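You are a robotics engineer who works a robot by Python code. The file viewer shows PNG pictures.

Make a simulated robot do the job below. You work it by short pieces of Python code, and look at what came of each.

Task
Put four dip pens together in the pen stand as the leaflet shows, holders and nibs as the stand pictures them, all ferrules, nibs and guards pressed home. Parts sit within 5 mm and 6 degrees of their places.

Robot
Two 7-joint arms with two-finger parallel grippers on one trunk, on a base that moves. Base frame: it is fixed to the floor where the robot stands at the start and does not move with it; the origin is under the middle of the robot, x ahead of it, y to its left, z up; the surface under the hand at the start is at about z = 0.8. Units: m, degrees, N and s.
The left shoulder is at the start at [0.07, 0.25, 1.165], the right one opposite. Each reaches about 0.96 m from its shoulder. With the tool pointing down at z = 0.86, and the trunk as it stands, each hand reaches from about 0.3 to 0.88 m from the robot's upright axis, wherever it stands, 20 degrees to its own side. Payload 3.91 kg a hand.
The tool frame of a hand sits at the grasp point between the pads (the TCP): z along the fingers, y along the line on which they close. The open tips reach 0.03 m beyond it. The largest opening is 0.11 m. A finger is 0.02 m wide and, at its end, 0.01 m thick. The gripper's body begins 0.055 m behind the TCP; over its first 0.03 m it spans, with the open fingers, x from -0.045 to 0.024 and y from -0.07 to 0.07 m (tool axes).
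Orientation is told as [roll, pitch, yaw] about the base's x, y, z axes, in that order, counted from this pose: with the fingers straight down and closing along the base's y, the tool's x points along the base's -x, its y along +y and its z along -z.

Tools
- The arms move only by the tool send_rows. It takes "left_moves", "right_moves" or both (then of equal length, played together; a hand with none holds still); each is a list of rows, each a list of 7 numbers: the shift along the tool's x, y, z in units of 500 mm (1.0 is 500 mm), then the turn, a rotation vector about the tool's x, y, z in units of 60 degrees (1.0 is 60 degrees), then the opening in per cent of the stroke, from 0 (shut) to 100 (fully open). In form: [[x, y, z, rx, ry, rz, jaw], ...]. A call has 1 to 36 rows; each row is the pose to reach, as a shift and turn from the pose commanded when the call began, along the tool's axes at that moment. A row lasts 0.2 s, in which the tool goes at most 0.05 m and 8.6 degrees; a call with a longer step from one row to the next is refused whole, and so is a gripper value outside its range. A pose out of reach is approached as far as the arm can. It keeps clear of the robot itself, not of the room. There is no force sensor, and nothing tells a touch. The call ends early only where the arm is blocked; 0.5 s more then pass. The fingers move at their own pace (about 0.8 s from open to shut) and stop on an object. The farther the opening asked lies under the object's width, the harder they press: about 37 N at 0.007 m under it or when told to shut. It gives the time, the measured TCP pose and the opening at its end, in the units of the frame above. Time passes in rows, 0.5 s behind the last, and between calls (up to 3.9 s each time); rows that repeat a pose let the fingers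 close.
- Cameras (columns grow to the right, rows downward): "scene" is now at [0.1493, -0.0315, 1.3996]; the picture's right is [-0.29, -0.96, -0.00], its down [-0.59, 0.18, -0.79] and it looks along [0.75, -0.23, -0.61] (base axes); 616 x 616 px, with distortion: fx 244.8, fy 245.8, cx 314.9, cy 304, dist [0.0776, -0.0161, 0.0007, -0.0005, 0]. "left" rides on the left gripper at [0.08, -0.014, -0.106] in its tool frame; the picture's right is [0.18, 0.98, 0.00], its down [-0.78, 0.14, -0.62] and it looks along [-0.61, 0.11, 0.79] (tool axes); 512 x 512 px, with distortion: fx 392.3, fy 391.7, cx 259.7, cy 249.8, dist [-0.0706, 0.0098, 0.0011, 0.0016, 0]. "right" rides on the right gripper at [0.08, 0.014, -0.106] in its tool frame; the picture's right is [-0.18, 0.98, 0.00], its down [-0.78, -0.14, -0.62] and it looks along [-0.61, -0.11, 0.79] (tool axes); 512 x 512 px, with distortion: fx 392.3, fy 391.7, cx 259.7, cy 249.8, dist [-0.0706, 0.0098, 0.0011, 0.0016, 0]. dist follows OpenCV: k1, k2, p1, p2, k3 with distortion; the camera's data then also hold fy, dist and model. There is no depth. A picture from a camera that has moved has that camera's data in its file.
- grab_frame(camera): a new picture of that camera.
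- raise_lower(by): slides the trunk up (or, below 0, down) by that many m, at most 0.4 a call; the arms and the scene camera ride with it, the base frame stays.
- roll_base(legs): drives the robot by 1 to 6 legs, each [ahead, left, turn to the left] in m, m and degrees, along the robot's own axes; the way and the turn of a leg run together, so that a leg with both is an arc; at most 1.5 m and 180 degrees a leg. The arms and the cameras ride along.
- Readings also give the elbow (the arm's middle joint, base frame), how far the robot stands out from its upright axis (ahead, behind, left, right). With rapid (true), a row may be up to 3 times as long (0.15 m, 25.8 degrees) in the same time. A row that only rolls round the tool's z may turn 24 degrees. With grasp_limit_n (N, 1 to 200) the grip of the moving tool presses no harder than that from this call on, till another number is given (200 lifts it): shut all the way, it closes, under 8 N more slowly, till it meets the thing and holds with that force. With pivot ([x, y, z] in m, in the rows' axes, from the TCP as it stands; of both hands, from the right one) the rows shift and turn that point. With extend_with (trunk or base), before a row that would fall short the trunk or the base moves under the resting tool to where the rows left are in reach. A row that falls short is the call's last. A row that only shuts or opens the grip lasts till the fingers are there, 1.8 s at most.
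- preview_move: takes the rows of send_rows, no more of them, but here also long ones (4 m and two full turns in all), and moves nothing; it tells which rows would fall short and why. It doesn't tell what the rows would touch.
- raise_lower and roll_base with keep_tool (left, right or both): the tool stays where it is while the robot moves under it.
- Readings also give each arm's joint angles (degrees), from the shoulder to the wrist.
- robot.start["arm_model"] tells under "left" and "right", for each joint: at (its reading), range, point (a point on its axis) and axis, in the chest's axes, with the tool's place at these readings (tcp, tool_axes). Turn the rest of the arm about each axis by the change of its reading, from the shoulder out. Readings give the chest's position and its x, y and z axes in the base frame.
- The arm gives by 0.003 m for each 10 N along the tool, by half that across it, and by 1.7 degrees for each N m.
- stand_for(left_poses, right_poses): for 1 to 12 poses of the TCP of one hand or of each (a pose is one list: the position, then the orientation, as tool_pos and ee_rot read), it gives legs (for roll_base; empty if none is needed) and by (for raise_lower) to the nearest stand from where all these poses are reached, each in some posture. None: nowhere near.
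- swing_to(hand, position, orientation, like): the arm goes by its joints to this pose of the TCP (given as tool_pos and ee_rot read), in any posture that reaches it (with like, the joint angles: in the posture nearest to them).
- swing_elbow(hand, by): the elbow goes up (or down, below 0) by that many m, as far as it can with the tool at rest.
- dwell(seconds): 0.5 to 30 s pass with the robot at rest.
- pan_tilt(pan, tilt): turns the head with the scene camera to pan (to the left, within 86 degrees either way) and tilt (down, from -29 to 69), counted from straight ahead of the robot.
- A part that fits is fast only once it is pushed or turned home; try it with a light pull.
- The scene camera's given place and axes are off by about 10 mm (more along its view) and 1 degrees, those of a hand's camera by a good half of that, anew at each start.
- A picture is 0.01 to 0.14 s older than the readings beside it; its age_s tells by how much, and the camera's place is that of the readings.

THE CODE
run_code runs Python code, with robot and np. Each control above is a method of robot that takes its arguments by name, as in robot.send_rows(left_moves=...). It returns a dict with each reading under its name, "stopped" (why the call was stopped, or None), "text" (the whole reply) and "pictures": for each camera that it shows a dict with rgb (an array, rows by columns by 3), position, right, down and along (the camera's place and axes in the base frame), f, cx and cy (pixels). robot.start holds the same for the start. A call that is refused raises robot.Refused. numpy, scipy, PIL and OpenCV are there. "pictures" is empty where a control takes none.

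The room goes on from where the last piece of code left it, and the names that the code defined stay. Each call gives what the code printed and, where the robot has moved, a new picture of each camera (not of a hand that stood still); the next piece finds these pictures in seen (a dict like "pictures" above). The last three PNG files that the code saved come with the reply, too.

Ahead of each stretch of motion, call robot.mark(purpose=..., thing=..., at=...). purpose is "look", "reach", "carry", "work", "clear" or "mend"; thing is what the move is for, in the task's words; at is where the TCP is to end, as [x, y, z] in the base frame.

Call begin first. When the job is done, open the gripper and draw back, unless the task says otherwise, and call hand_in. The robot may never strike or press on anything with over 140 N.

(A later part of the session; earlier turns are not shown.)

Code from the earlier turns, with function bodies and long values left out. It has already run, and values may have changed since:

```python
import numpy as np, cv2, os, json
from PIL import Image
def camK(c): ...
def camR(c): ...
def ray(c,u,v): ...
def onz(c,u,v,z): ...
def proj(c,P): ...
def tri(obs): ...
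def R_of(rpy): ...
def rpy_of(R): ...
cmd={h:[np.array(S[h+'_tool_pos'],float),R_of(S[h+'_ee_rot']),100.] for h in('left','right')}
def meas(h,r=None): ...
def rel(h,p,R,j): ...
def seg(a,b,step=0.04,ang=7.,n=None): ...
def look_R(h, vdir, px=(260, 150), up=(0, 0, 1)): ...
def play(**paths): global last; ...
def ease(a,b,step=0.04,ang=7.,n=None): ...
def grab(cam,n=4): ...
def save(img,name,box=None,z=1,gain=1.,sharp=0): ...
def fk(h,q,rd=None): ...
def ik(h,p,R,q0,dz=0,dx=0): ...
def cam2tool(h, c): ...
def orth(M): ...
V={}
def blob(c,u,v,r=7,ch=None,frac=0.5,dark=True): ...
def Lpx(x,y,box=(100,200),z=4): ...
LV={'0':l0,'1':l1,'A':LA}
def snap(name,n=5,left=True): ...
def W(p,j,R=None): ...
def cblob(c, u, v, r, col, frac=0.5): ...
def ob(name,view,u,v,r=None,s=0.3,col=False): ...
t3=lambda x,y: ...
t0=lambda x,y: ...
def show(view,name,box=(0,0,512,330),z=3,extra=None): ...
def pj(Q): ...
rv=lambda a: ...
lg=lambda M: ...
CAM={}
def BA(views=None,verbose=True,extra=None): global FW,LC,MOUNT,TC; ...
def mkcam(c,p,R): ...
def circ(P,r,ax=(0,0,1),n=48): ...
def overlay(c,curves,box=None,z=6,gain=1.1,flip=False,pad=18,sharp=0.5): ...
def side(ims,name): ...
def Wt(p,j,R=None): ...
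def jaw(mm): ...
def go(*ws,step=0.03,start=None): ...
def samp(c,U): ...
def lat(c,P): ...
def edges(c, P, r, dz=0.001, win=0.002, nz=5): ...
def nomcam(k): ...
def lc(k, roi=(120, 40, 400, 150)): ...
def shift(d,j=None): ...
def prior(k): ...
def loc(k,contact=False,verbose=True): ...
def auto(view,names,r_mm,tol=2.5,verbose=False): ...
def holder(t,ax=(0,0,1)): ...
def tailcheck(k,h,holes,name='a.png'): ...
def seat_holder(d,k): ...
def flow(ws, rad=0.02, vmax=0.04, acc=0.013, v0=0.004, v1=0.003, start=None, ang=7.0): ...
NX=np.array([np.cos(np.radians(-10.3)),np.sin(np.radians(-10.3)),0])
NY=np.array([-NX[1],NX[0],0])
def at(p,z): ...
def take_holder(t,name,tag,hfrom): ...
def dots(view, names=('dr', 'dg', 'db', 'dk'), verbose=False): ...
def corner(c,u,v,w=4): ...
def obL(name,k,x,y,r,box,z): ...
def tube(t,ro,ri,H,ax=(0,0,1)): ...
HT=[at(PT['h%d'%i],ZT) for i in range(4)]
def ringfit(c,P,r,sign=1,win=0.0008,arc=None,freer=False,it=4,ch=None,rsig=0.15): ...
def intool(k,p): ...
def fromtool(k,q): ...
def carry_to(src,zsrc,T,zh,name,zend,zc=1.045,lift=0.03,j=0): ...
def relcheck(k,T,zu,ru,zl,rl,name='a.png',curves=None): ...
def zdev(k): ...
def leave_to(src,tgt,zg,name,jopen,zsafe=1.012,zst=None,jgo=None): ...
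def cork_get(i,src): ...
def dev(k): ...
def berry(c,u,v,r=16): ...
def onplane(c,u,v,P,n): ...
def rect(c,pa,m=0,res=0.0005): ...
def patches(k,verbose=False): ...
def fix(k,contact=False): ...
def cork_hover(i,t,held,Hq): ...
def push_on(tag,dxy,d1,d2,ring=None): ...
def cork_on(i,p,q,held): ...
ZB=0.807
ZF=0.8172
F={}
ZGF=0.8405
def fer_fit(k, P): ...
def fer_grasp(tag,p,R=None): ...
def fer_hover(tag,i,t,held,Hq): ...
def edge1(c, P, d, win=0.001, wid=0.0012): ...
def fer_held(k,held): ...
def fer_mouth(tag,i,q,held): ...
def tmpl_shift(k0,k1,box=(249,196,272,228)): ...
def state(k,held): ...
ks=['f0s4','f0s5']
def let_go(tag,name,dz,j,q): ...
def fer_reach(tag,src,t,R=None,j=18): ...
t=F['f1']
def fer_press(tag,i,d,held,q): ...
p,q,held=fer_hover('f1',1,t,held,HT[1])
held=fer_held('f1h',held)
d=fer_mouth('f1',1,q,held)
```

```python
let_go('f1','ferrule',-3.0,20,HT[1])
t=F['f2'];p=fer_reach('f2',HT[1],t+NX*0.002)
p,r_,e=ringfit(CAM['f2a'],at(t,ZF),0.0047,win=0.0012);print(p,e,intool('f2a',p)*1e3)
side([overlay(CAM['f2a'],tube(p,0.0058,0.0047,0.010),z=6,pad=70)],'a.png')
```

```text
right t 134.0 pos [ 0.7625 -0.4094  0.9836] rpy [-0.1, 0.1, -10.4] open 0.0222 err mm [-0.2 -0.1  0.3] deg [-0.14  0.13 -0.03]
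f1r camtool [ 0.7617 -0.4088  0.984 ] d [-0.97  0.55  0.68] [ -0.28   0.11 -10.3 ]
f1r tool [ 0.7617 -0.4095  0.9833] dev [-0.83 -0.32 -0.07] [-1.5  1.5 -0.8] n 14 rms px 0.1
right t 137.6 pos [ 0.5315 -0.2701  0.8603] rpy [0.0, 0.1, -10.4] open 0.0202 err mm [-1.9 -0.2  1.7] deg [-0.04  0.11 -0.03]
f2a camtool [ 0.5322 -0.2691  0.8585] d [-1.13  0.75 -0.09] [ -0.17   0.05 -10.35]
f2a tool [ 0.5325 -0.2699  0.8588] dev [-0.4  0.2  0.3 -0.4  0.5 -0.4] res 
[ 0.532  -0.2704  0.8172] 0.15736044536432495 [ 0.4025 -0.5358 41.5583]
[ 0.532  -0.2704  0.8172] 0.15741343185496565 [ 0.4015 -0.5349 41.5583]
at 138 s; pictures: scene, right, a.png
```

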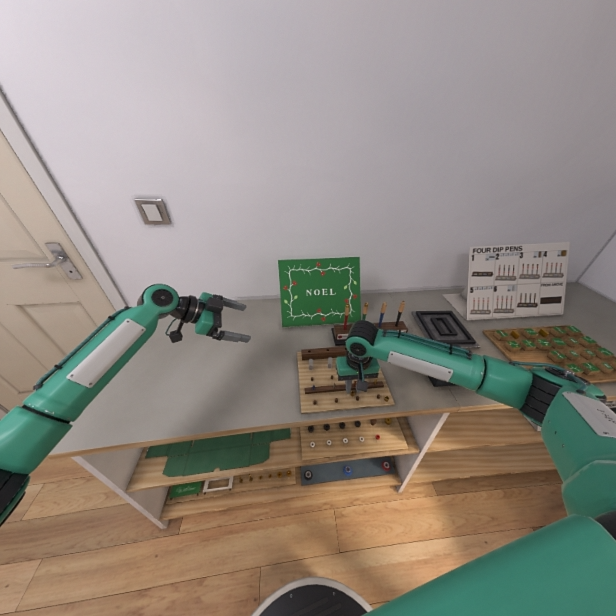

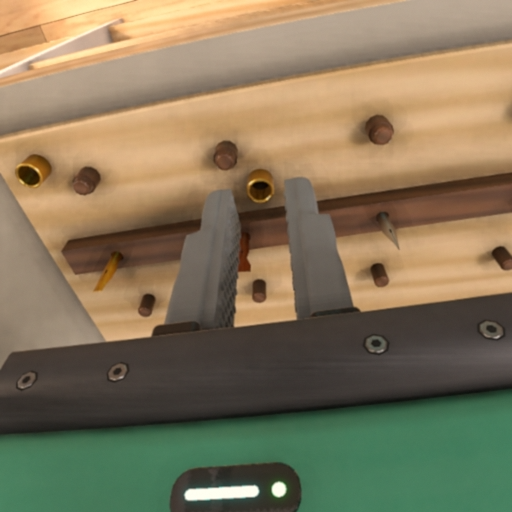

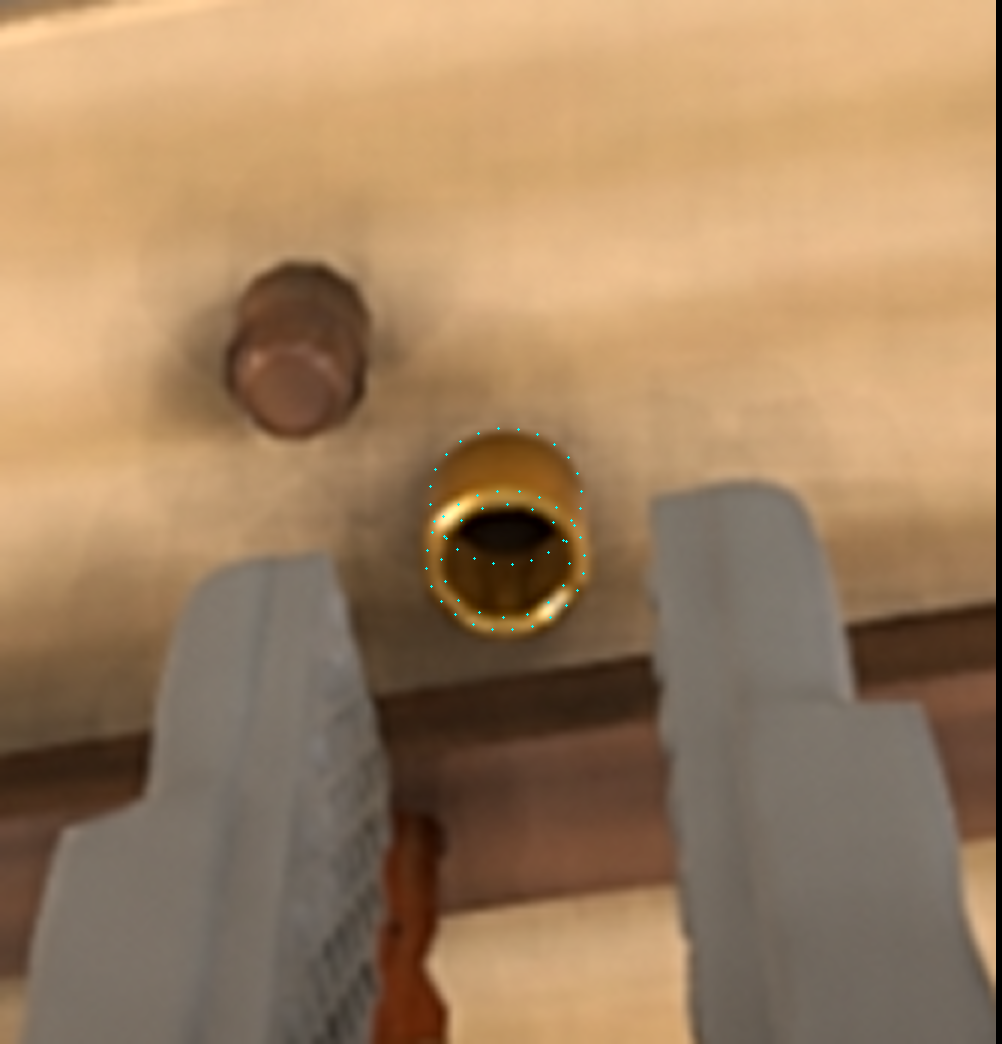

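```python
c=CAM['f2a']
print('peg2',intool('f2a',onz(c,225,158,0.821))*1e3,'rail',intool('f2a',onz(c,262,210,ZB))*1e3)
p3=ringfit(c,onz(c,28,175,ZF),0.0047,win=0.0012);print(p3);F['f3']=p3[0];PEG3=onz(c,82,184,0.821);print(PEG3,(PEG3-F['f3'])@NX,(PEG3-F['f3'])@NY)
held=fer_grasp('f2',p+NX*0.001)
p,q,held=fer_hover('f2',2,t,held,HT[2])
held=fer_held('f2h',held);print(held*1e3)
d=fer_mouth('f2',2,q,held)
if np.hypot(*d[:2])<1.0: print(fer_press('f2',2,d,held,q))
```

```text
peg2 [ 19.6136 -11.4251  37.7714] rail [-16.1696  -2.3809  51.7519]
(array([ 0.4888, -0.3623,  0.8172]), 0.0047, np.float64(0.12922491740497402))
[ 0.5001 -0.3398  0.821 ] 0.007018597501287891 0.024127709986981948
right t 138.4 pos [ 0.5318 -0.2709  0.841 ] rpy [-0.1, 0.3, -10.4] open 0.0202 err mm [-1.9 -0.6  0.4] deg [-0.1   0.33 -0.03]
f2p camtool [ 0.5338 -0.27    0.8405] d [ 0.09  0.3  -0.06] [ -0.18   0.18 -10.51]
f2p tool [ 0.5332 -0.2705  0.8406] dev [-0.1  0.1  0.1 -0.5  1.4 -0.8] res 
before [ 0.9295 -0.2621 23.39  ] 0.14227444087049546
right t 139.7 pos [ 0.5334 -0.2699  0.8399] rpy [0.0, -0.1, -10.5] open 0.0106 err mm [-0.3  0.4 -0.7] deg [-0.07 -0.09 -0.13]
f2g camtool [ 0.5344 -0.2705  0.8404] d [ 0.63 -0.15 -0.21] [ -0.08  -0.02 -10.42]
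f2g tool [ 0.5336 -0.2704  0.8404] dev [ 0.2  0.1 -0.1 -0.3 -0.3 -0.9] res 
held [ 1.1116 -0.1243 23.2742] 0.17300503080094287
right t 143.8 pos [ 0.7528 -0.4765  1.0156] rpy [-0.1, 0.0, -10.5] open 0.0106 err mm [0.9 0.1 0.2] deg [-0.15  0.03 -0.13]
f2h camtool [ 0.754  -0.4771  1.0149] d [ 2.12 -0.49 -0.51] [ -0.12  -0.02 -10.34]
f2h tool [ 0.7523 -0.4764  1.0143] dev [ 0.56 -0.04 -1.15] [-1.   0.5 -0.8] n 17 rms px 0.09
ferrule [ 0.5183  0.4645 29.8489] 0.21005542888008735 [ 1.2412  0.388  23.2737]
top [-0.2478 -0.3466  0.    ] 0.06047801383064602
near foot, far inner foot, near lip (mm) [ 0.36  0.56 -0.42]
[ 0.7845 -0.18   23.2737]
right t 144.8 pos [ 0.7517 -0.4763  0.9978] rpy [0.0, -0.1, -10.5] open 0.0106 err mm [0.8 0.5 0.5] deg [-0.07 -0.09 -0.13]
f2i camtool [ 0.7514 -0.4768  0.9966] d [ 0.5  -0.08 -0.76] [ -0.2   -0.01 -10.36]
f2i tool [ 0.7515 -0.4772  0.9971] dev [ 0.74 -0.65 -0.33] [-1.4 -0.5 -1.1] n 15 rms px 0.07
to go [ -0.3593   0.6511 -12.6189]
right t 145.7 pos [ 0.7504 -0.4764  0.9924] rpy [0.0, -0.1, -10.5] open 0.0106 err mm [-0.2 -0.2  1.1] deg [-0.07 -0.09 -0.13]
f2s1 camtool [ 0.751  -0.4761  0.9918] d [0.4  0.16 0.51] [ -0.13  -0.08 -10.46]
f2s1 tool [ 0.7506 -0.4759  0.9917] dev [0.08 0.15 0.25] [-1.1 -1.  -1.6] n 13 rms px 0.05
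   part top z 0.9684 xy [ 0.7498 -0.476 ]
right t 146.8 pos [ 0.7496 -0.4752  0.984 ] rpy [-0.1, -0.3, -10.4] open 0.0106 err mm [-1.   1.   5.4] deg [-0.21 -0.26 -0.03]
f2s2 camtool [ 0.7512 -0.4748  0.9829] d [0.6  1.36 4.3 ] [ -0.13  -0.31 -10.32]
f2s2 tool [ 0.7504 -0.4751  0.9836] dev [-0.15  0.93  4.91] [-2.6 -4.2 -1. ] n 11 rms px 0.06
   part top z 0.9603 xy [ 0.7496 -0.4752]
right t 147.5 pos [ 0.7509 -0.4767  0.9863] rpy [0.0, 0.0, -10.5] open 0.0106 err mm [ 0.3 -0.5 -0.2] deg [-0.06  0.01 -0.13]
f2s3 camtool [ 0.7521 -0.476   0.9871] d [1.5  0.23 0.63] [ -0.13  -0.06 -10.41]
f2s3 tool [ 0.7511 -0.4762  0.9861] dev [ 0.61 -0.18 -0.46] [-1.2 -0.1 -1.3] n 11 rms px 0.06
   part top z 0.9628 xy [ 0.7503 -0.4763]
cork in picture (np.float64(0.0), np.float64(-0.25), 1.0) shank top (np.float64(-0.5), np.float64(-0.25), 0.99)
True
at 147 s; pictures: scene, right, a.png, b.png
```

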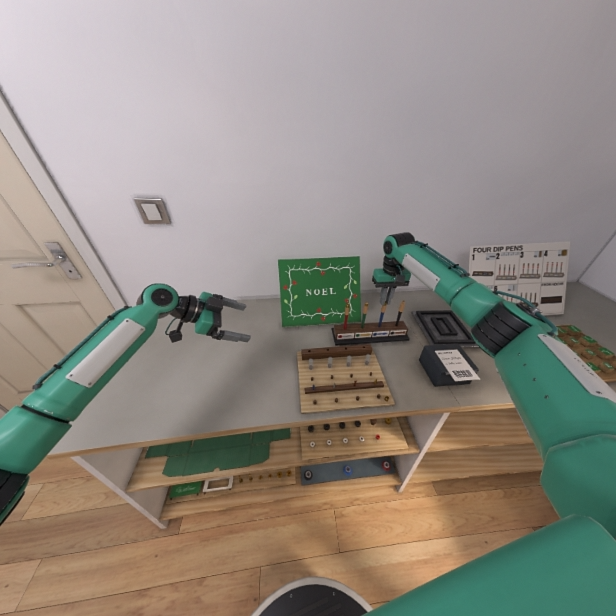

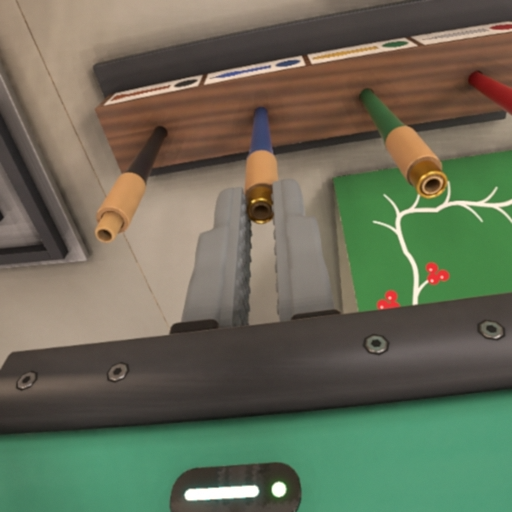

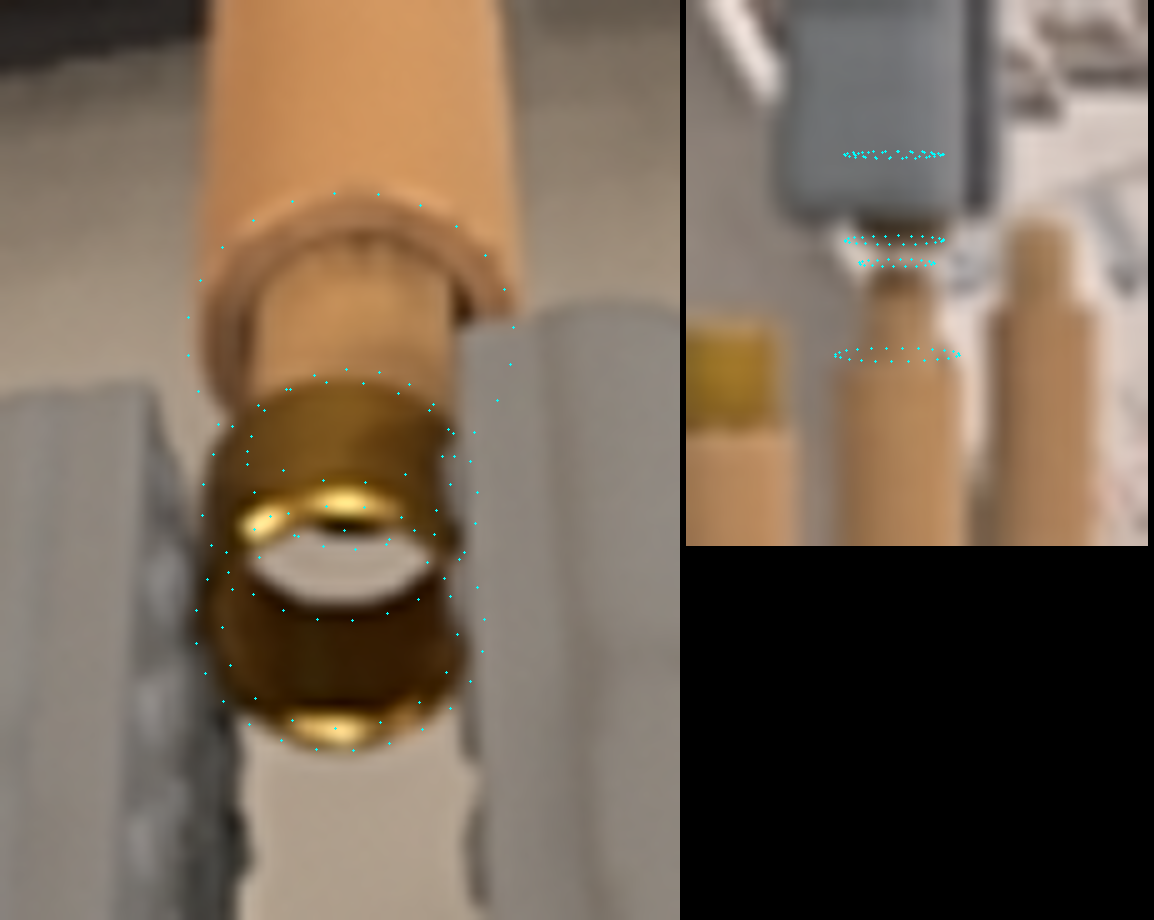

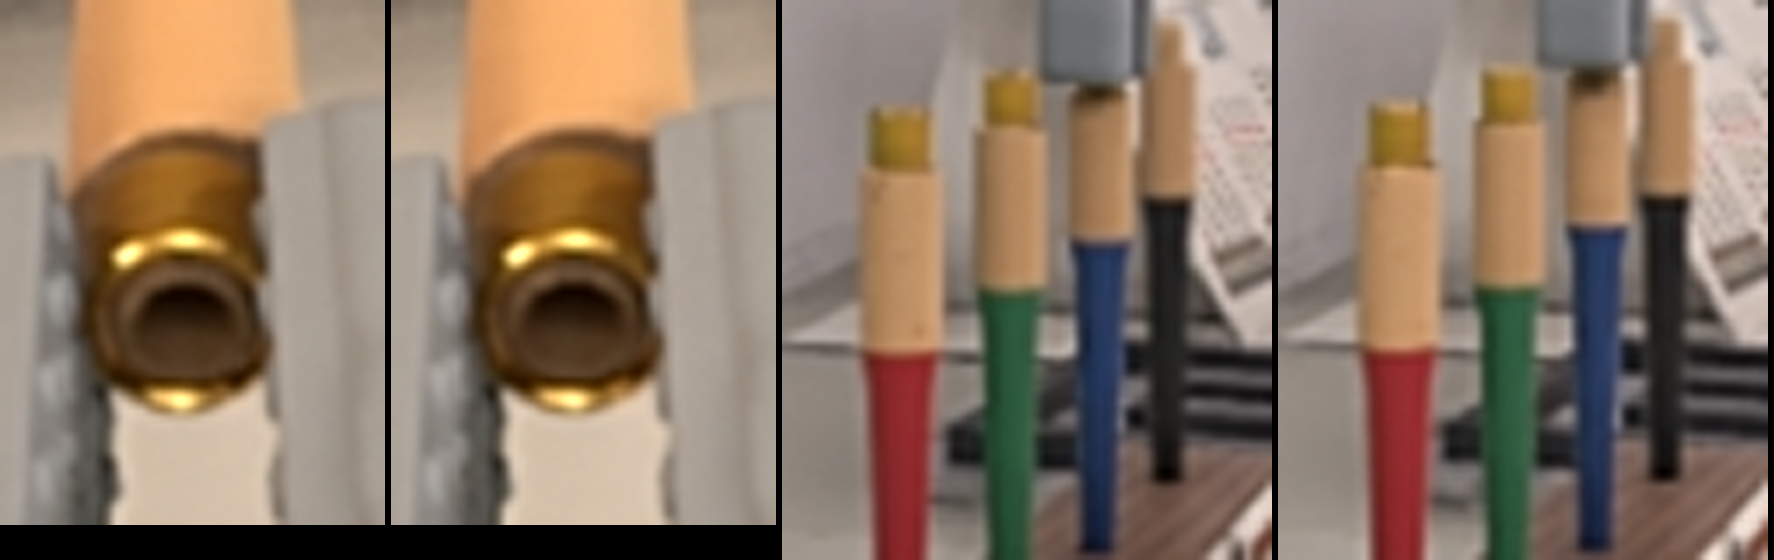

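```python
let_go('f2','ferrule',-3.0,20,HT[2])
t=F['f3'];R3=R_of([0,0,19.7]);p=fer_reach('f3',HT[2],t,R3)
side([overlay(CAM['f3a'],tube(p,0.0058,0.0047,0.010),z=6,pad=70)],'a.png')
print(intool('f3a',PEG3)*1e3)
```

```text
right t 148.1 pos [ 0.7489 -0.477   0.9835] rpy [0.0, 0.0, -10.5] open 0.0214 err mm [-1.7 -0.8  0. ] deg [-0.06  0.01 -0.13]
f2r camtool [ 0.7508 -0.4765  0.9823] d [ 0.16 -0.33 -1.24] [ -0.11  -0.16 -10.45]
f2r tool [ 0.7502 -0.4765  0.9831] dev [-0.28 -0.46 -0.51] [-0.5 -0.2 -1.1] n 11 rms px 0.04
right t 151.5 pos [ 0.4882 -0.362   0.8588] rpy [0.1, 0.1, 19.6] open 0.0199 err mm [-0.9  0.   0.3] deg [ 0.    0.14 -0.03]
f3a camtool [ 0.4898 -0.3614  0.8586] d [0.63 0.6  0.11] [ 0.18  0.07 19.48]
f3a tool [ 0.4889 -0.3621  0.8586] dev [ 0.1  0.3  0.1  0.6  0.7 -0.8] res 
[ 0.4885 -0.3631  0.8172] 0.1317736997082951 [ 0.7174 -0.8228 41.3684]
[-17.9791  17.1566  37.5735]
at 151 s; pictures: scene, right, a.png
```

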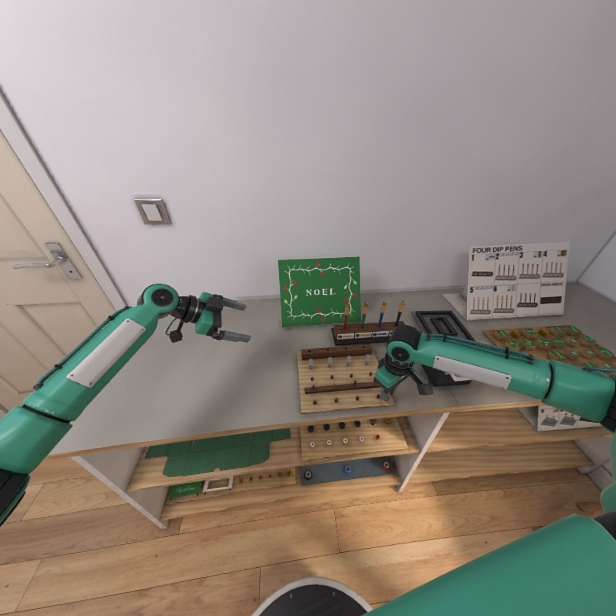

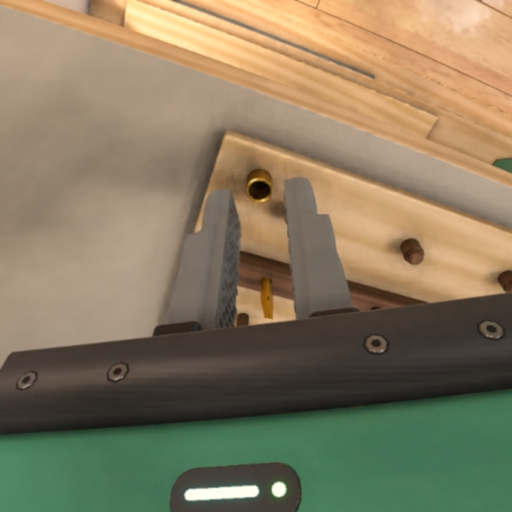

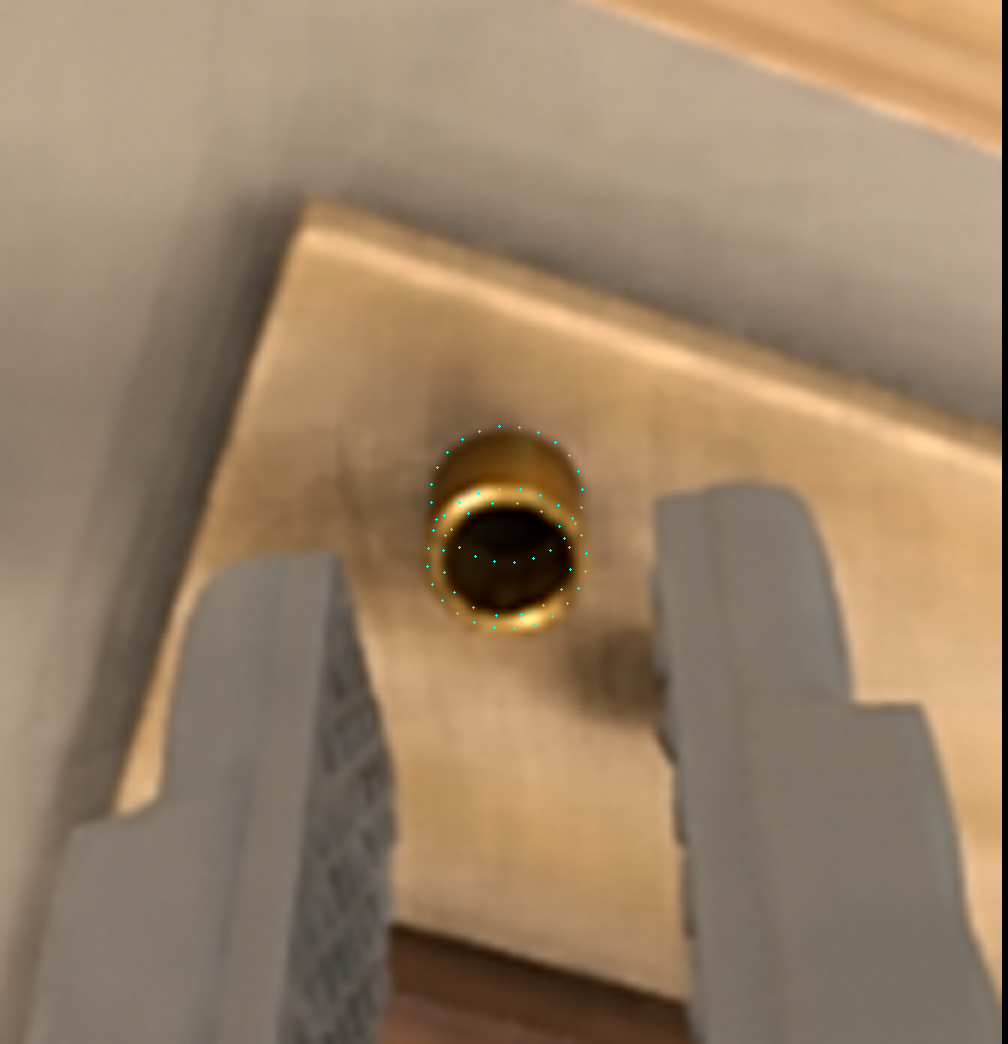

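```python
def carry_to(src,zsrc,T,zh,name,zend,lift=0.03,j=0,R1=None):
    robot.mark(purpose='carry',thing=name,at=list(at(T,zend)))
    mid=np.array(T)-0.05*NX;c=cmd['right'];up=lambda dz:[c[0]+[0,0,dz],c[1],j]
    return play(right=flow([up(lift)+[0.012],up(lift+0.03),Wt(at(mid,zh+0.008),j,R1),Wt(at(T,zh+0.006),j,R1),Wt(at(T,zh),j,R1)+[0.008]],rad=0.025))
held=fer_grasp('f3',p)
p,q,held=fer_hover('f3',3,t,held,HT[3])
held=fer_held('f3h',held);print(held*1e3)
d=fer_mouth('f3',3,q,held)
if np.hypot(*d[:2])<1.0: print(fer_press('f3',3,d,held,q))
```

```text
right t 152.3 pos [ 0.4875 -0.3619  0.8408] rpy [0.1, 0.2, 19.6] open 0.0199 err mm [-1.2  0.9  0.3] deg [-0.03  0.23 -0.03]
f3p camtool [ 0.4903 -0.3637  0.8402] d [ 1.64 -0.88 -0.25] [ 0.06  0.13 19.55]
f3p tool [ 0.4886 -0.3631  0.8405] dev [ 0.2  0.1 -0.   0.1  1.  -0.7] res 
before [ 0.2478 -0.2447 23.2883] 0.10504754960995277
right t 153.3 pos [ 0.4873 -0.3623  0.841 ] rpy [-0.1, -0.2, 19.7] open 0.0108 err mm [-1.4  0.5  0.5] deg [-0.08 -0.21  0.07]
f3g camtool [ 0.4885 -0.3627  0.8418] d [-0.19  0.08  1.38] [-0.16 -0.36 19.59]
f3g tool [ 0.4882 -0.3629  0.8409] dev [-0.2  0.2  0.4 -0.2 -1.6 -0.3] res 
held [ 0.3777 -0.1601 23.4853] 0.132237340309249
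right t 157.5 pos [ 0.7381 -0.5441  1.0159] rpy [0.1, -0.2, -10.3] open 0.0108 err mm [-0.9 -0.8  0.4] deg [ 0.01 -0.2   0.07]
f3h camtool [ 0.7395 -0.5443  1.0161] d [ 0.51 -0.96  0.61] [  0.03  -0.24 -10.41]
f3h tool [ 0.7392 -0.5436  1.0155] dev [ 0.24 -0.51 -0.18] [-0.1 -1.5 -1.3] n 9 rms px 0.13
ferrule [ 0.5713  0.0055 30.8177] 0.17768148338939058 [ 0.1766  0.3987 23.4857]
top [ 0.2123 -0.3372  0.    ] 0.07491716150976148
near foot, far inner foot, near lip (mm) [ 0.2   0.4  -0.52]
[-0.1215 -0.18   23.4862]
right t 158.4 pos [ 0.7387 -0.5436  0.998 ] rpy [0.1, -0.2, -10.3] open 0.0108 err mm [ 0.2 -0.4  1.5] deg [ 0.01 -0.2   0.07]
f3i camtool [ 0.7393 -0.5427  0.996 ] d [ 0.74  0.47 -0.46] [ -0.12  -0.29 -10.38]
f3i tool [ 0.7387 -0.5431  0.9967] dev [ 0.21 -0.1   0.01] [-0.3 -1.3 -0.6] n 7 rms px 0.1
to go [ -0.039   -0.2283 -11.9925]
right t 159.5 pos [ 0.7378 -0.5432  0.9919] rpy [0.0, -0.2, -10.3] open 0.0108 err mm [-0.7  0.2  1.4] deg [-0.09 -0.18  0.07]
f3s1 camtool [ 0.7393 -0.5424  0.9909] d [0.84 0.94 0.42] [ -0.04  -0.15 -10.4 ]
f3s1 tool [ 0.7388 -0.5425  0.991 ] dev [0.35 0.69 0.37] [-0.6 -2.8 -1.2] n 7 rms px 0.12
   part top z 0.9676 xy [ 0.7389 -0.5427]
right t 160.3 pos [ 0.7378 -0.5419  0.9848] rpy [0.0, -0.5, -10.4] open 0.0108 err mm [-0.7  1.5  6.1] deg [-0.15 -0.48 -0.03]
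f3s2 camtool [ 0.7391 -0.5436  0.9847] d [ 0.67 -0.26  5.96] [ -0.08  -0.4  -10.42]
f3s2 tool [ 0.738  -0.5424  0.9842] dev [-0.44  0.85  5.31] [-1.7 -6.3 -1.8] n 7 rms px 0.07
   part top z 0.9607 xy [ 0.7382 -0.5426]
right t 161.2 pos [ 0.7366 -0.5432  0.9882] rpy [0.2, -0.2, -10.4] open 0.0108 err mm [-1.9  0.2  1.2] deg [ 0.1  -0.22 -0.03]
f3s3 camtool [ 0.7394 -0.5432  0.9871] d [0.95 0.15 0.06] [ -0.05  -0.27 -10.41]
f3s3 tool [ 0.738  -0.5434  0.9874] dev [-0.42 -0.22  0.21] [ 0.  -3.7 -1.8] n 7 rms px 0.06
   part top z 0.9639 xy [ 0.7382 -0.5436]
cork in picture (np.float64(0.0), np.float64(0.0), 1.0) shank top (np.float64(-0.25), np.float64(0.0), 0.99)
True
at 161 s; pictures: scene, right, a.png, b.png
```

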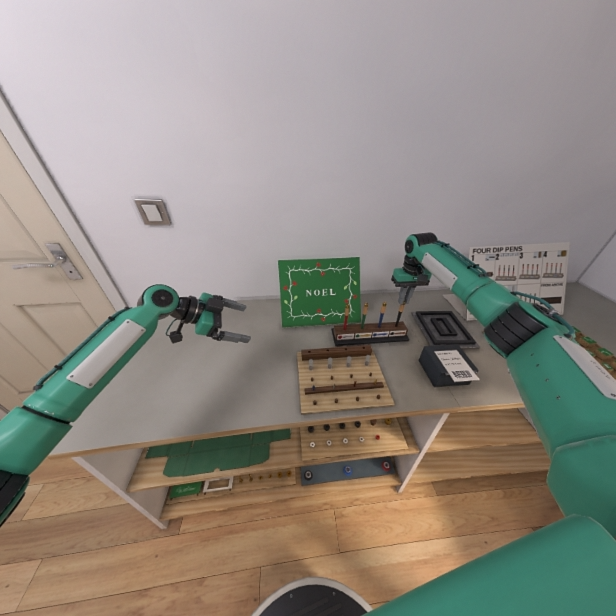

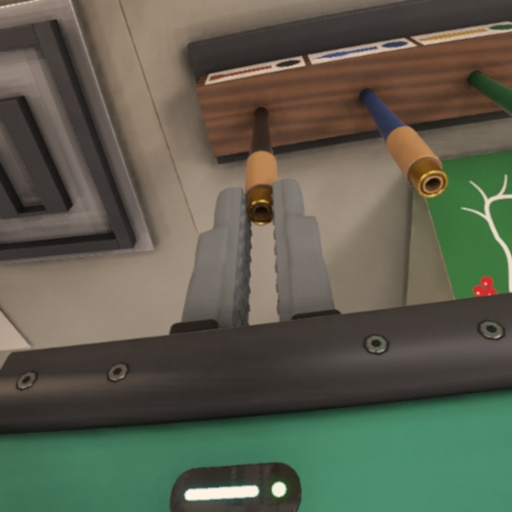

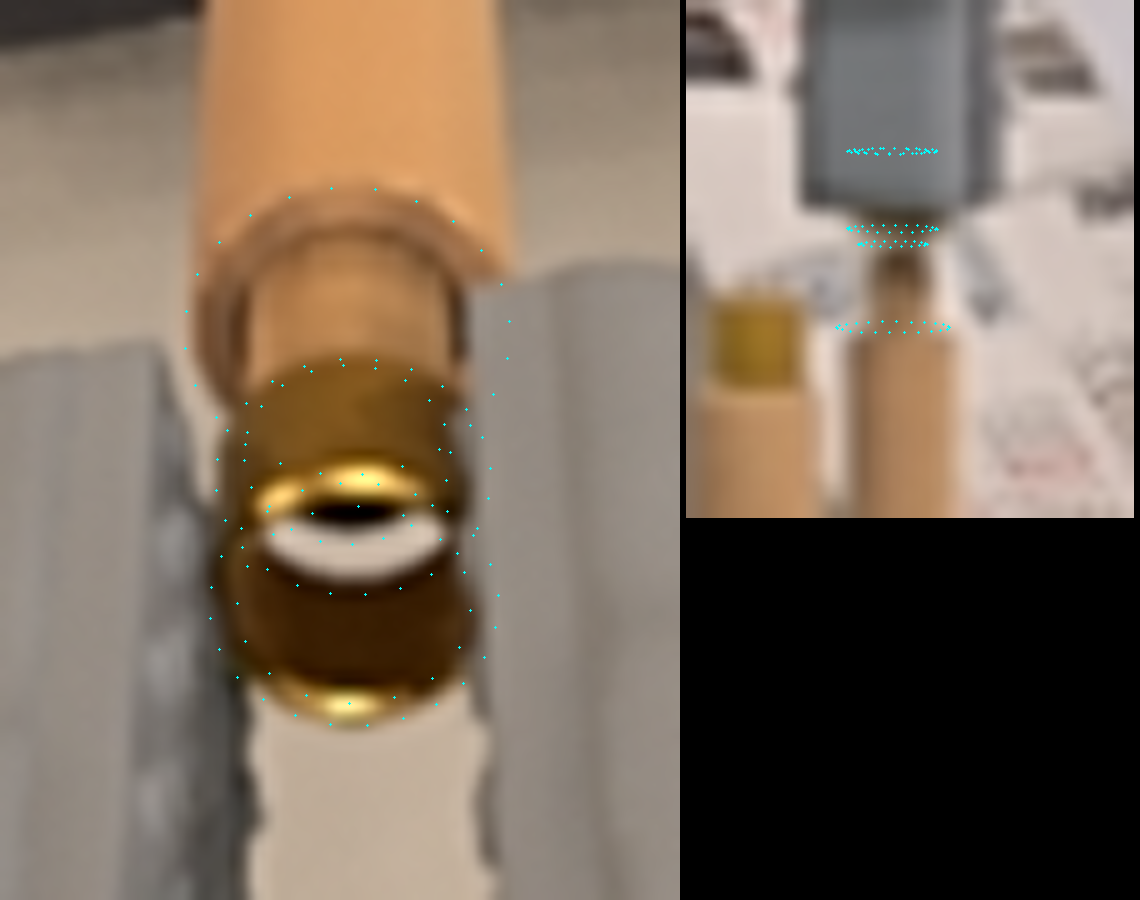

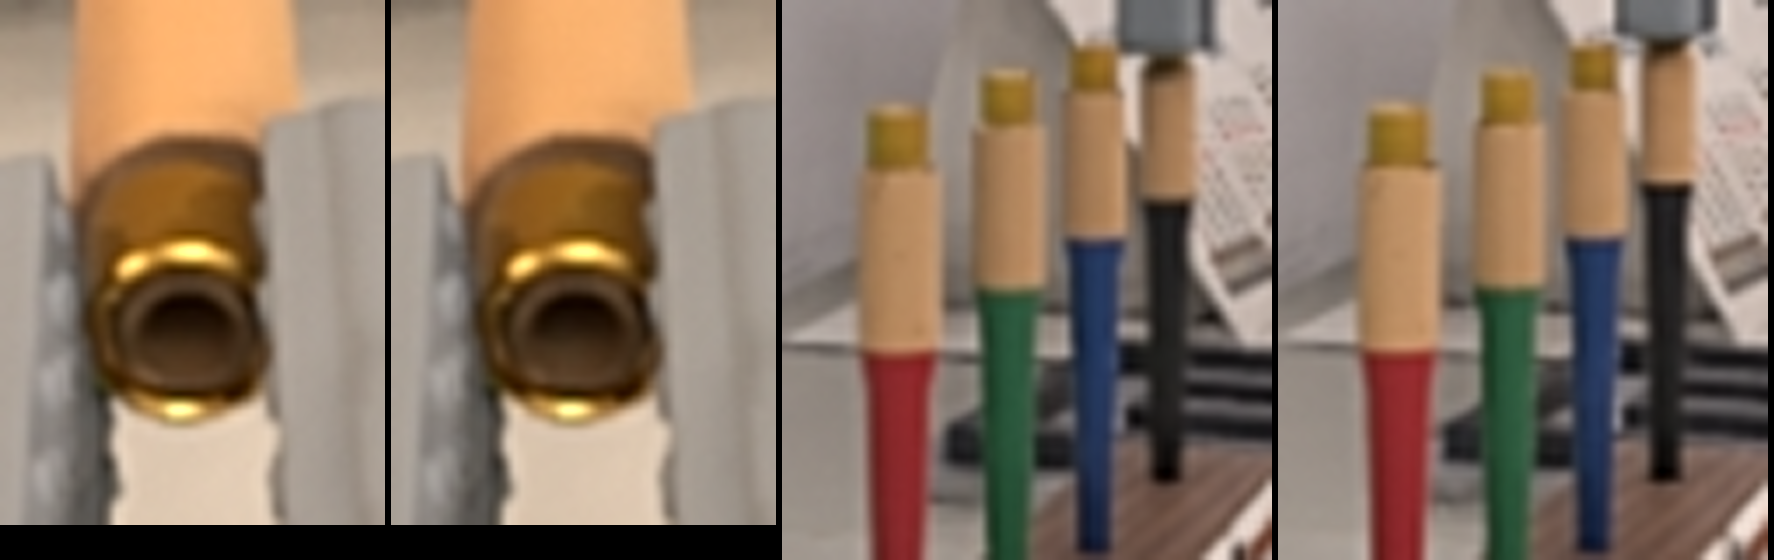

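```python
let_go('f3','ferrule',-3.3,20,HT[3])
# nib rail holes: gold, copper, steel, blue (right to left)
NH=[onz(CAM['c2p'],148/1.8,241/1.8,0.816),onz(CAM['c2p'],440/1.8,185/1.8,0.816),onz(CAM['c1p'],(1363-928)/1.8,187/1.8,0.816),onz(CAM['c1p'],(1684-928)/1.8,132/1.8,0.816)]
print(NH)
def crop(c,P,w=22,z=8,flip=False,gain=1.25):
    u,v=proj(c,P)[0];u=int(np.clip(u,w,511-w));v=int(np.clip(v,w,511-w))
    return overlay(c,[],box=(u-w,v-w,u+w,v+w),z=z,flip=flip,gain=gain)
rows=[]
for i,ks in enumerate([('c3a','c3p','c2p','f2a','f3a'),('c3p','c2p','c1p','f1a','f2a'),('c2p','c1p','c0p','f1a','f2a'),('c1p','c0p','f0a','f0p','c0g')]):
    rows.append(np.concatenate([crop(CAM[k],NH[i]+[0,0,0.013],26,6) for k in ks]+[crop(lc('f3r'),NH[i]+[0,0,0.013],26,6,True)],1))
Image.fromarray(np.concatenate(rows,0)).save('a.png')
```

```text
right t 161.9 pos [ 0.7376 -0.542   0.983 ] rpy [0.2, -0.1, -10.3] open 0.0219 err mm [-0.9  1.4 -0.7] deg [ 0.12 -0.12  0.07]
f3r camtool [ 0.7378 -0.5438  0.9852] d [-0.65 -0.45  1.44] [  0.13  -0.15 -10.46]
f3r tool [ 0.7382 -0.5429  0.984 ] dev [-0.24  0.3   0.12] [ 1.1 -0.9 -0.8] n 7 rms px 0.08
[array([ 0.5408, -0.3504,  0.816 ]), array([ 0.5528, -0.286 ,  0.816 ]), array([ 0.5639, -0.2227,  0.816 ]), array([ 0.5756, -0.1581,  0.816 ])]
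at 162 s; pictures: scene, right, a.png
```

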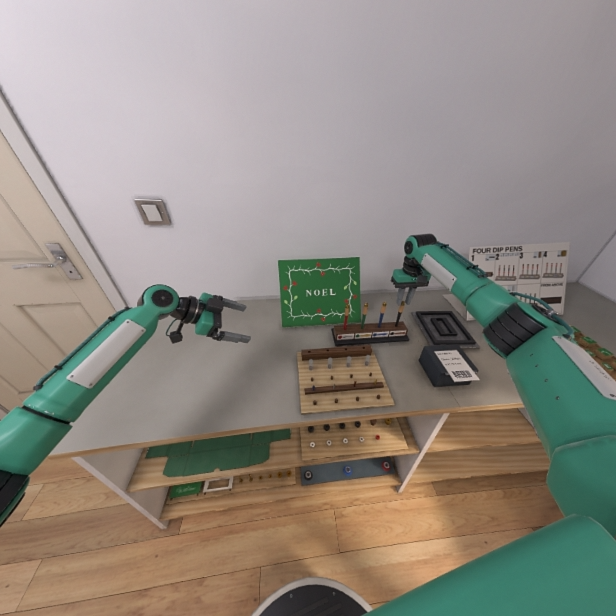

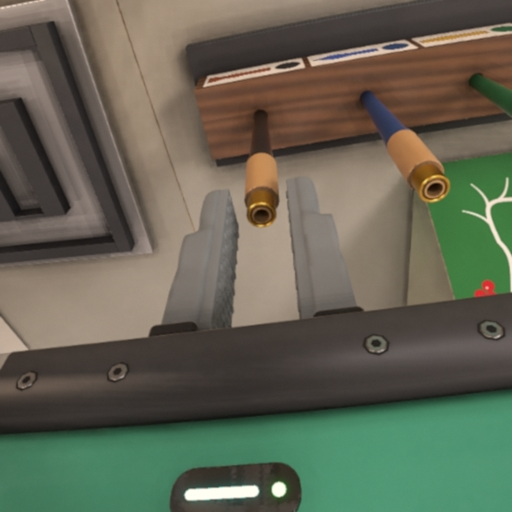

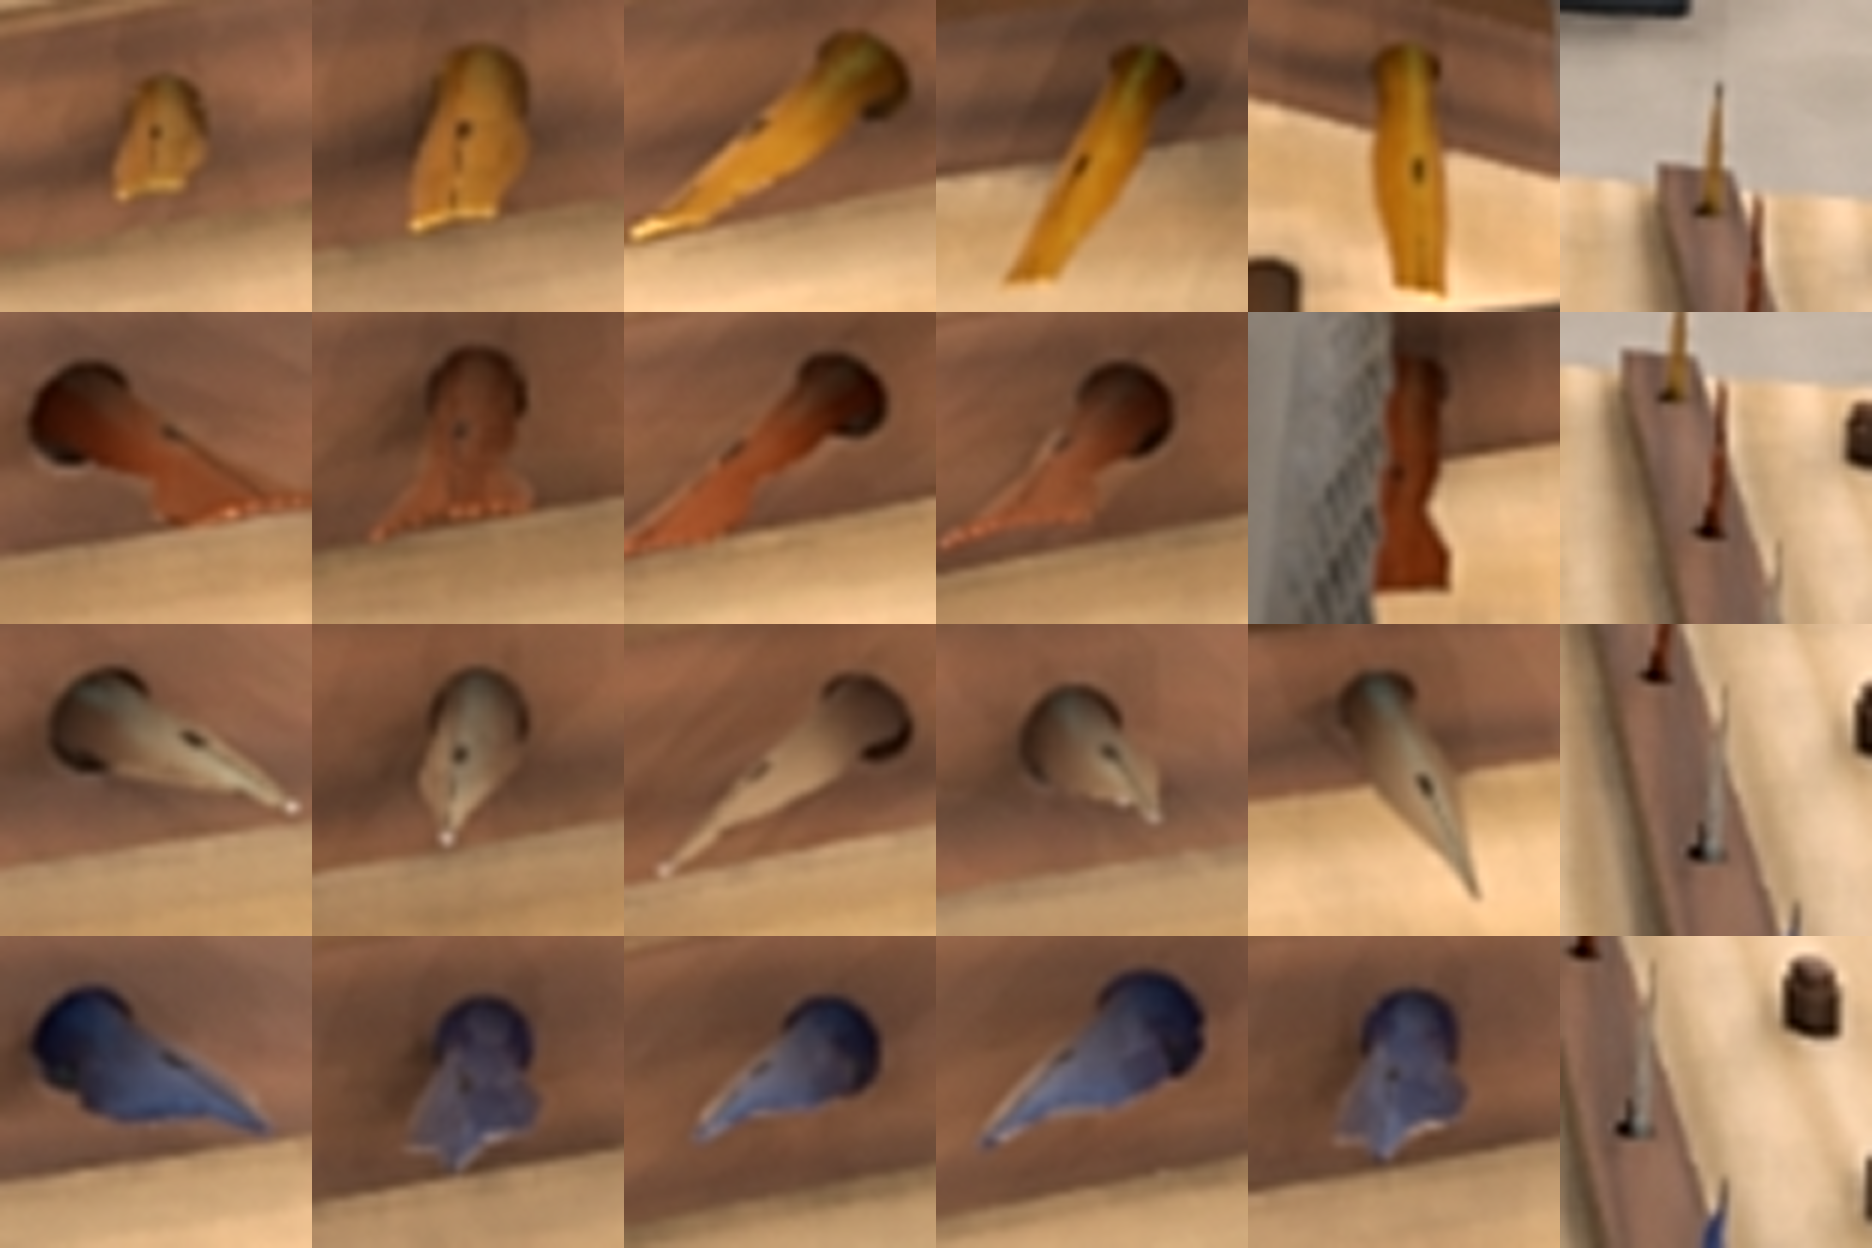

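```python
def cpx(k,i,col,x,y,w=26,z=6):
    c=CAM[k];u,v=proj(c,NH[i]+[0,0,0.013])[0];u=int(np.clip(u,w,511-w));v=int(np.clip(v,w,511-w))
    return c,(x-312*col+.5)/z-.5+u-w,(y-312*i+.5)/z-.5+v-w
def loc3(P,i): d=P-NH[i];return np.round([d@NX*1e3,d@NY*1e3,P[2]*1e3],1)
T_={'gold hole':(0,[('c3a',0,155,132),('c3p',1,463,129),('c2p',2,758,124),('f2a',3,1080,165),('f3a',4,1418,170)]),
'gold tip mid':(0,[('c3a',0,152,190),('c3p',1,453,217),('f2a',3,1030,279),('f3a',4,1420,291)]),
'gold tipR':(0,[('c3a',0,117,196),('c3p',1,411,227),('c2p',2,630,238),('f2a',3,1004,282),('f3a',4,1394,288)]),
'gold tipL':(0,[('c3a',0,187,185),('c3p',1,497,213),('f2a',3,1056,280),('f3a',4,1446,294)]),
'cop hole':(1,[('c3p',0,173,432),('c2p',1,462,430),('c1p',2,735,450),('f1a',3,1062,442),('f2a',4,1398,472)]),
'cop tipL':(1,[('c2p',1,533,506),('f1a',3,1092,517),('f2a',4,1449,590)]),
'steel hole':(2,[('c2p',0,194,738),('c1p',1,460,752),('c0p',2,759,769),('f1a',3,1108,752),('f2a',4,1424,783)]),
'steel tip':(2,[('c2p',0,291,805),('c1p',1,446,836),('c0p',2,664,870),('f1a',3,1157,818),('f2a',4,1478,897)]),
'blue tip':(3,[('c1p',0,270,1134),('c0p',1,457,1168),('f0a',2,697,1139),('f0p',3,983,1146)]),
'blue hole':(3,[('c1p',0,173,1058),('c0p',1,465,1085),('f0a',2,762,1069),('f0p',3,1064,1056)]),
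'steel rail':(2,[('c2p',0,100,720),('c1p',1,479,715),('c0p',2,866,717),('f1a',3,1071,735),('f2a',4,1378,703)]),
'cop rail':(1,[('c3p',0,80,412),('c2p',1,476,391),('c1p',2,841,394),('f1a',3,1124,410)]),
'gold rail':(0,[('c3p',1,480,88),('c2p',2,863,75),('f2a',3,1146,73),('f3a',4,1406,70)]),
'blue rail':(3,[('c1p',0,84,1038),('c0p',1,484,1040),('f0a',2,831,1041),('f0p',3,1152,1021)])}
NP={}
for n,(i,o) in T_.items():
    P,res=tri([cpx(k,i,c_,x,y) for k,c_,x,y in o]);NP[n]=P;print(n,P,loc3(P,i),np.abs(res).max())
save(V['C']['rgb'],'a.png',(60,150,390,235),5,sharp=0.6)
```

```text
gold hole [ 0.5384 -0.3498  0.8317] [ -2.5   0.2 831.7] 2.3
gold tip mid [ 0.5389 -0.35    0.8446] [ -2.    0.1 844.6] 0.7
gold tipR [ 0.5384 -0.3521  0.8446] [ -2.1  -2.1 844.6] 1.3
gold tipL [ 0.5394 -0.3479  0.8445] [ -1.9   2.3 844.5] 0.9
cop hole [ 0.5497 -0.2857  0.8322] [ -3.1  -0.3 832.2] 1.4
cop tipL [ 0.5507 -0.2813  0.8463] [ -2.9   4.2 846.3] 1.7
steel hole [ 0.5614 -0.2219  0.832 ] [ -2.7   0.3 832. ] 2.0
steel tip [ 0.5614 -0.2219  0.8454] [ -2.6   0.3 845.4] 2.5
blue tip [ 0.5733 -0.1579  0.8448] [ -2.2  -0.3 844.8] 1.4
blue hole [ 0.5733 -0.1579  0.831 ] [ -2.3  -0.2 831. ] 2.1
steel rail [ 0.5638 -0.2222  0.8177] [ -0.2   0.4 817.7] 1.8
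cop rail [ 0.5521 -0.2862  0.8171] [ -0.7  -0.4 817.1] 1.4
gold rail [ 0.5408 -0.3502  0.8172] [ -0.1   0.2 817.2] 1.7
blue rail [ 0.5756 -0.1582  0.8163] [ -0.   -0.1 816.3] 1.5
at 162 s; pictures: a.png
```

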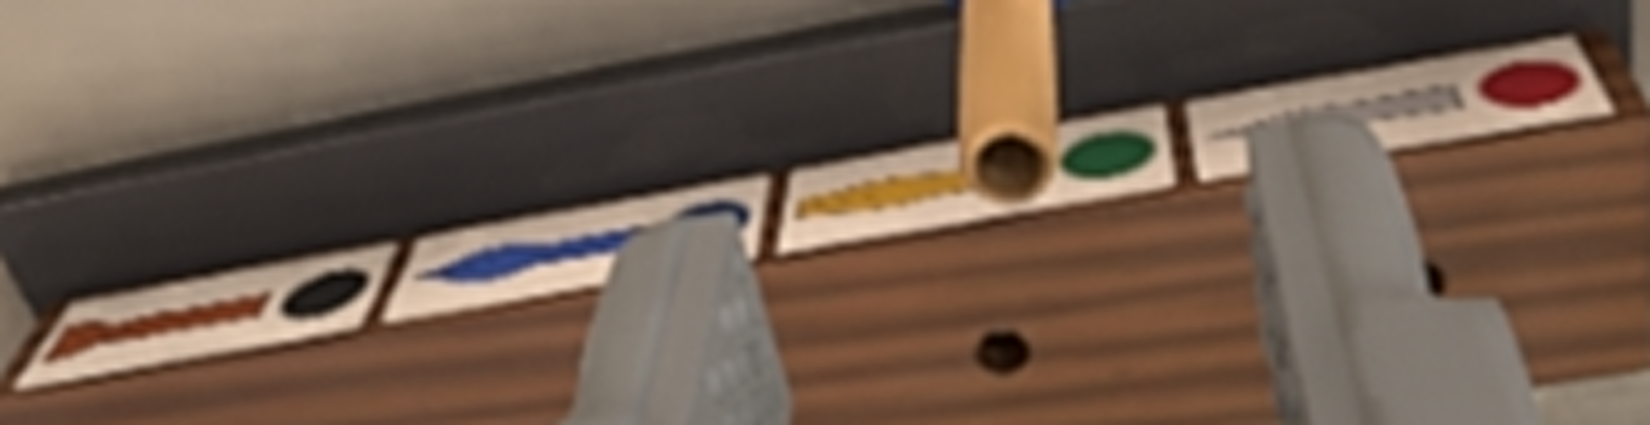

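```python
ZGN=0.8545
NAX=[np.array([0.5409,-0.3503,0.817]),np.array([0.5524,-0.2862,0.817]),np.array([0.5639,-0.2223,0.817]),np.array([0.5756,-0.1583,0.817])]
def nibmodel(base,ax=(0,0,1),fx=None):
    # base: bottom centre of the shank
    base=np.array(base);ax=np.array(ax,float);fx=NX if fx is None else fx
    return [circ(base,0.0026,ax,16),circ(base+ax*0.010,0.003,ax,16),np.array([base+ax*0.0247-fx*0.0025,base+ax*0.038-fx*0.0022])]
def nib_reach(tag,src,i,name,zs=1.012):
    t=NAX[i]
    robot.mark(purpose='reach',thing=name,at=list(at(t,ZGN)))
    play(right=flow([Wt(at(src,zs),cmd['right'][2])+[0.025],Wt(at(src-0.05*NX,zs),18),Wt(at(t,0.925),18),Wt(at(t,0.88),18)+[0.025],Wt(at(t,ZGN),18)+[0.012]],rad=0.025))
    k=tag+'p';snap(k);loc(k)
    side([overlay(CAM[k],nibmodel(at(t,ZB)),z=10,pad=22,gain=1.3),overlay(lc(k),nibmodel(at(t,ZB)),z=10,pad=22,flip=True)],'a.png')
nib_reach('n0',HT[3],0,'gold nib')
```

```text
right t 166.2 pos [ 0.5398 -0.3497  0.8551] rpy [0.1, -0.2, -10.3] open 0.0201 err mm [-1.4  0.4  0.6] deg [ 0.01 -0.2   0.07]
n0p camtool [ 0.541  -0.3487  0.8548] d [-0.25  1.41  0.33] [ -0.18  -0.19 -10.37]
n0p tool [ 0.5407 -0.3498  0.8547] dev [-0.2  0.5  0.2 -0.3 -1.  -0.2] res
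at 166 s; pictures: scene, right, a.png
```

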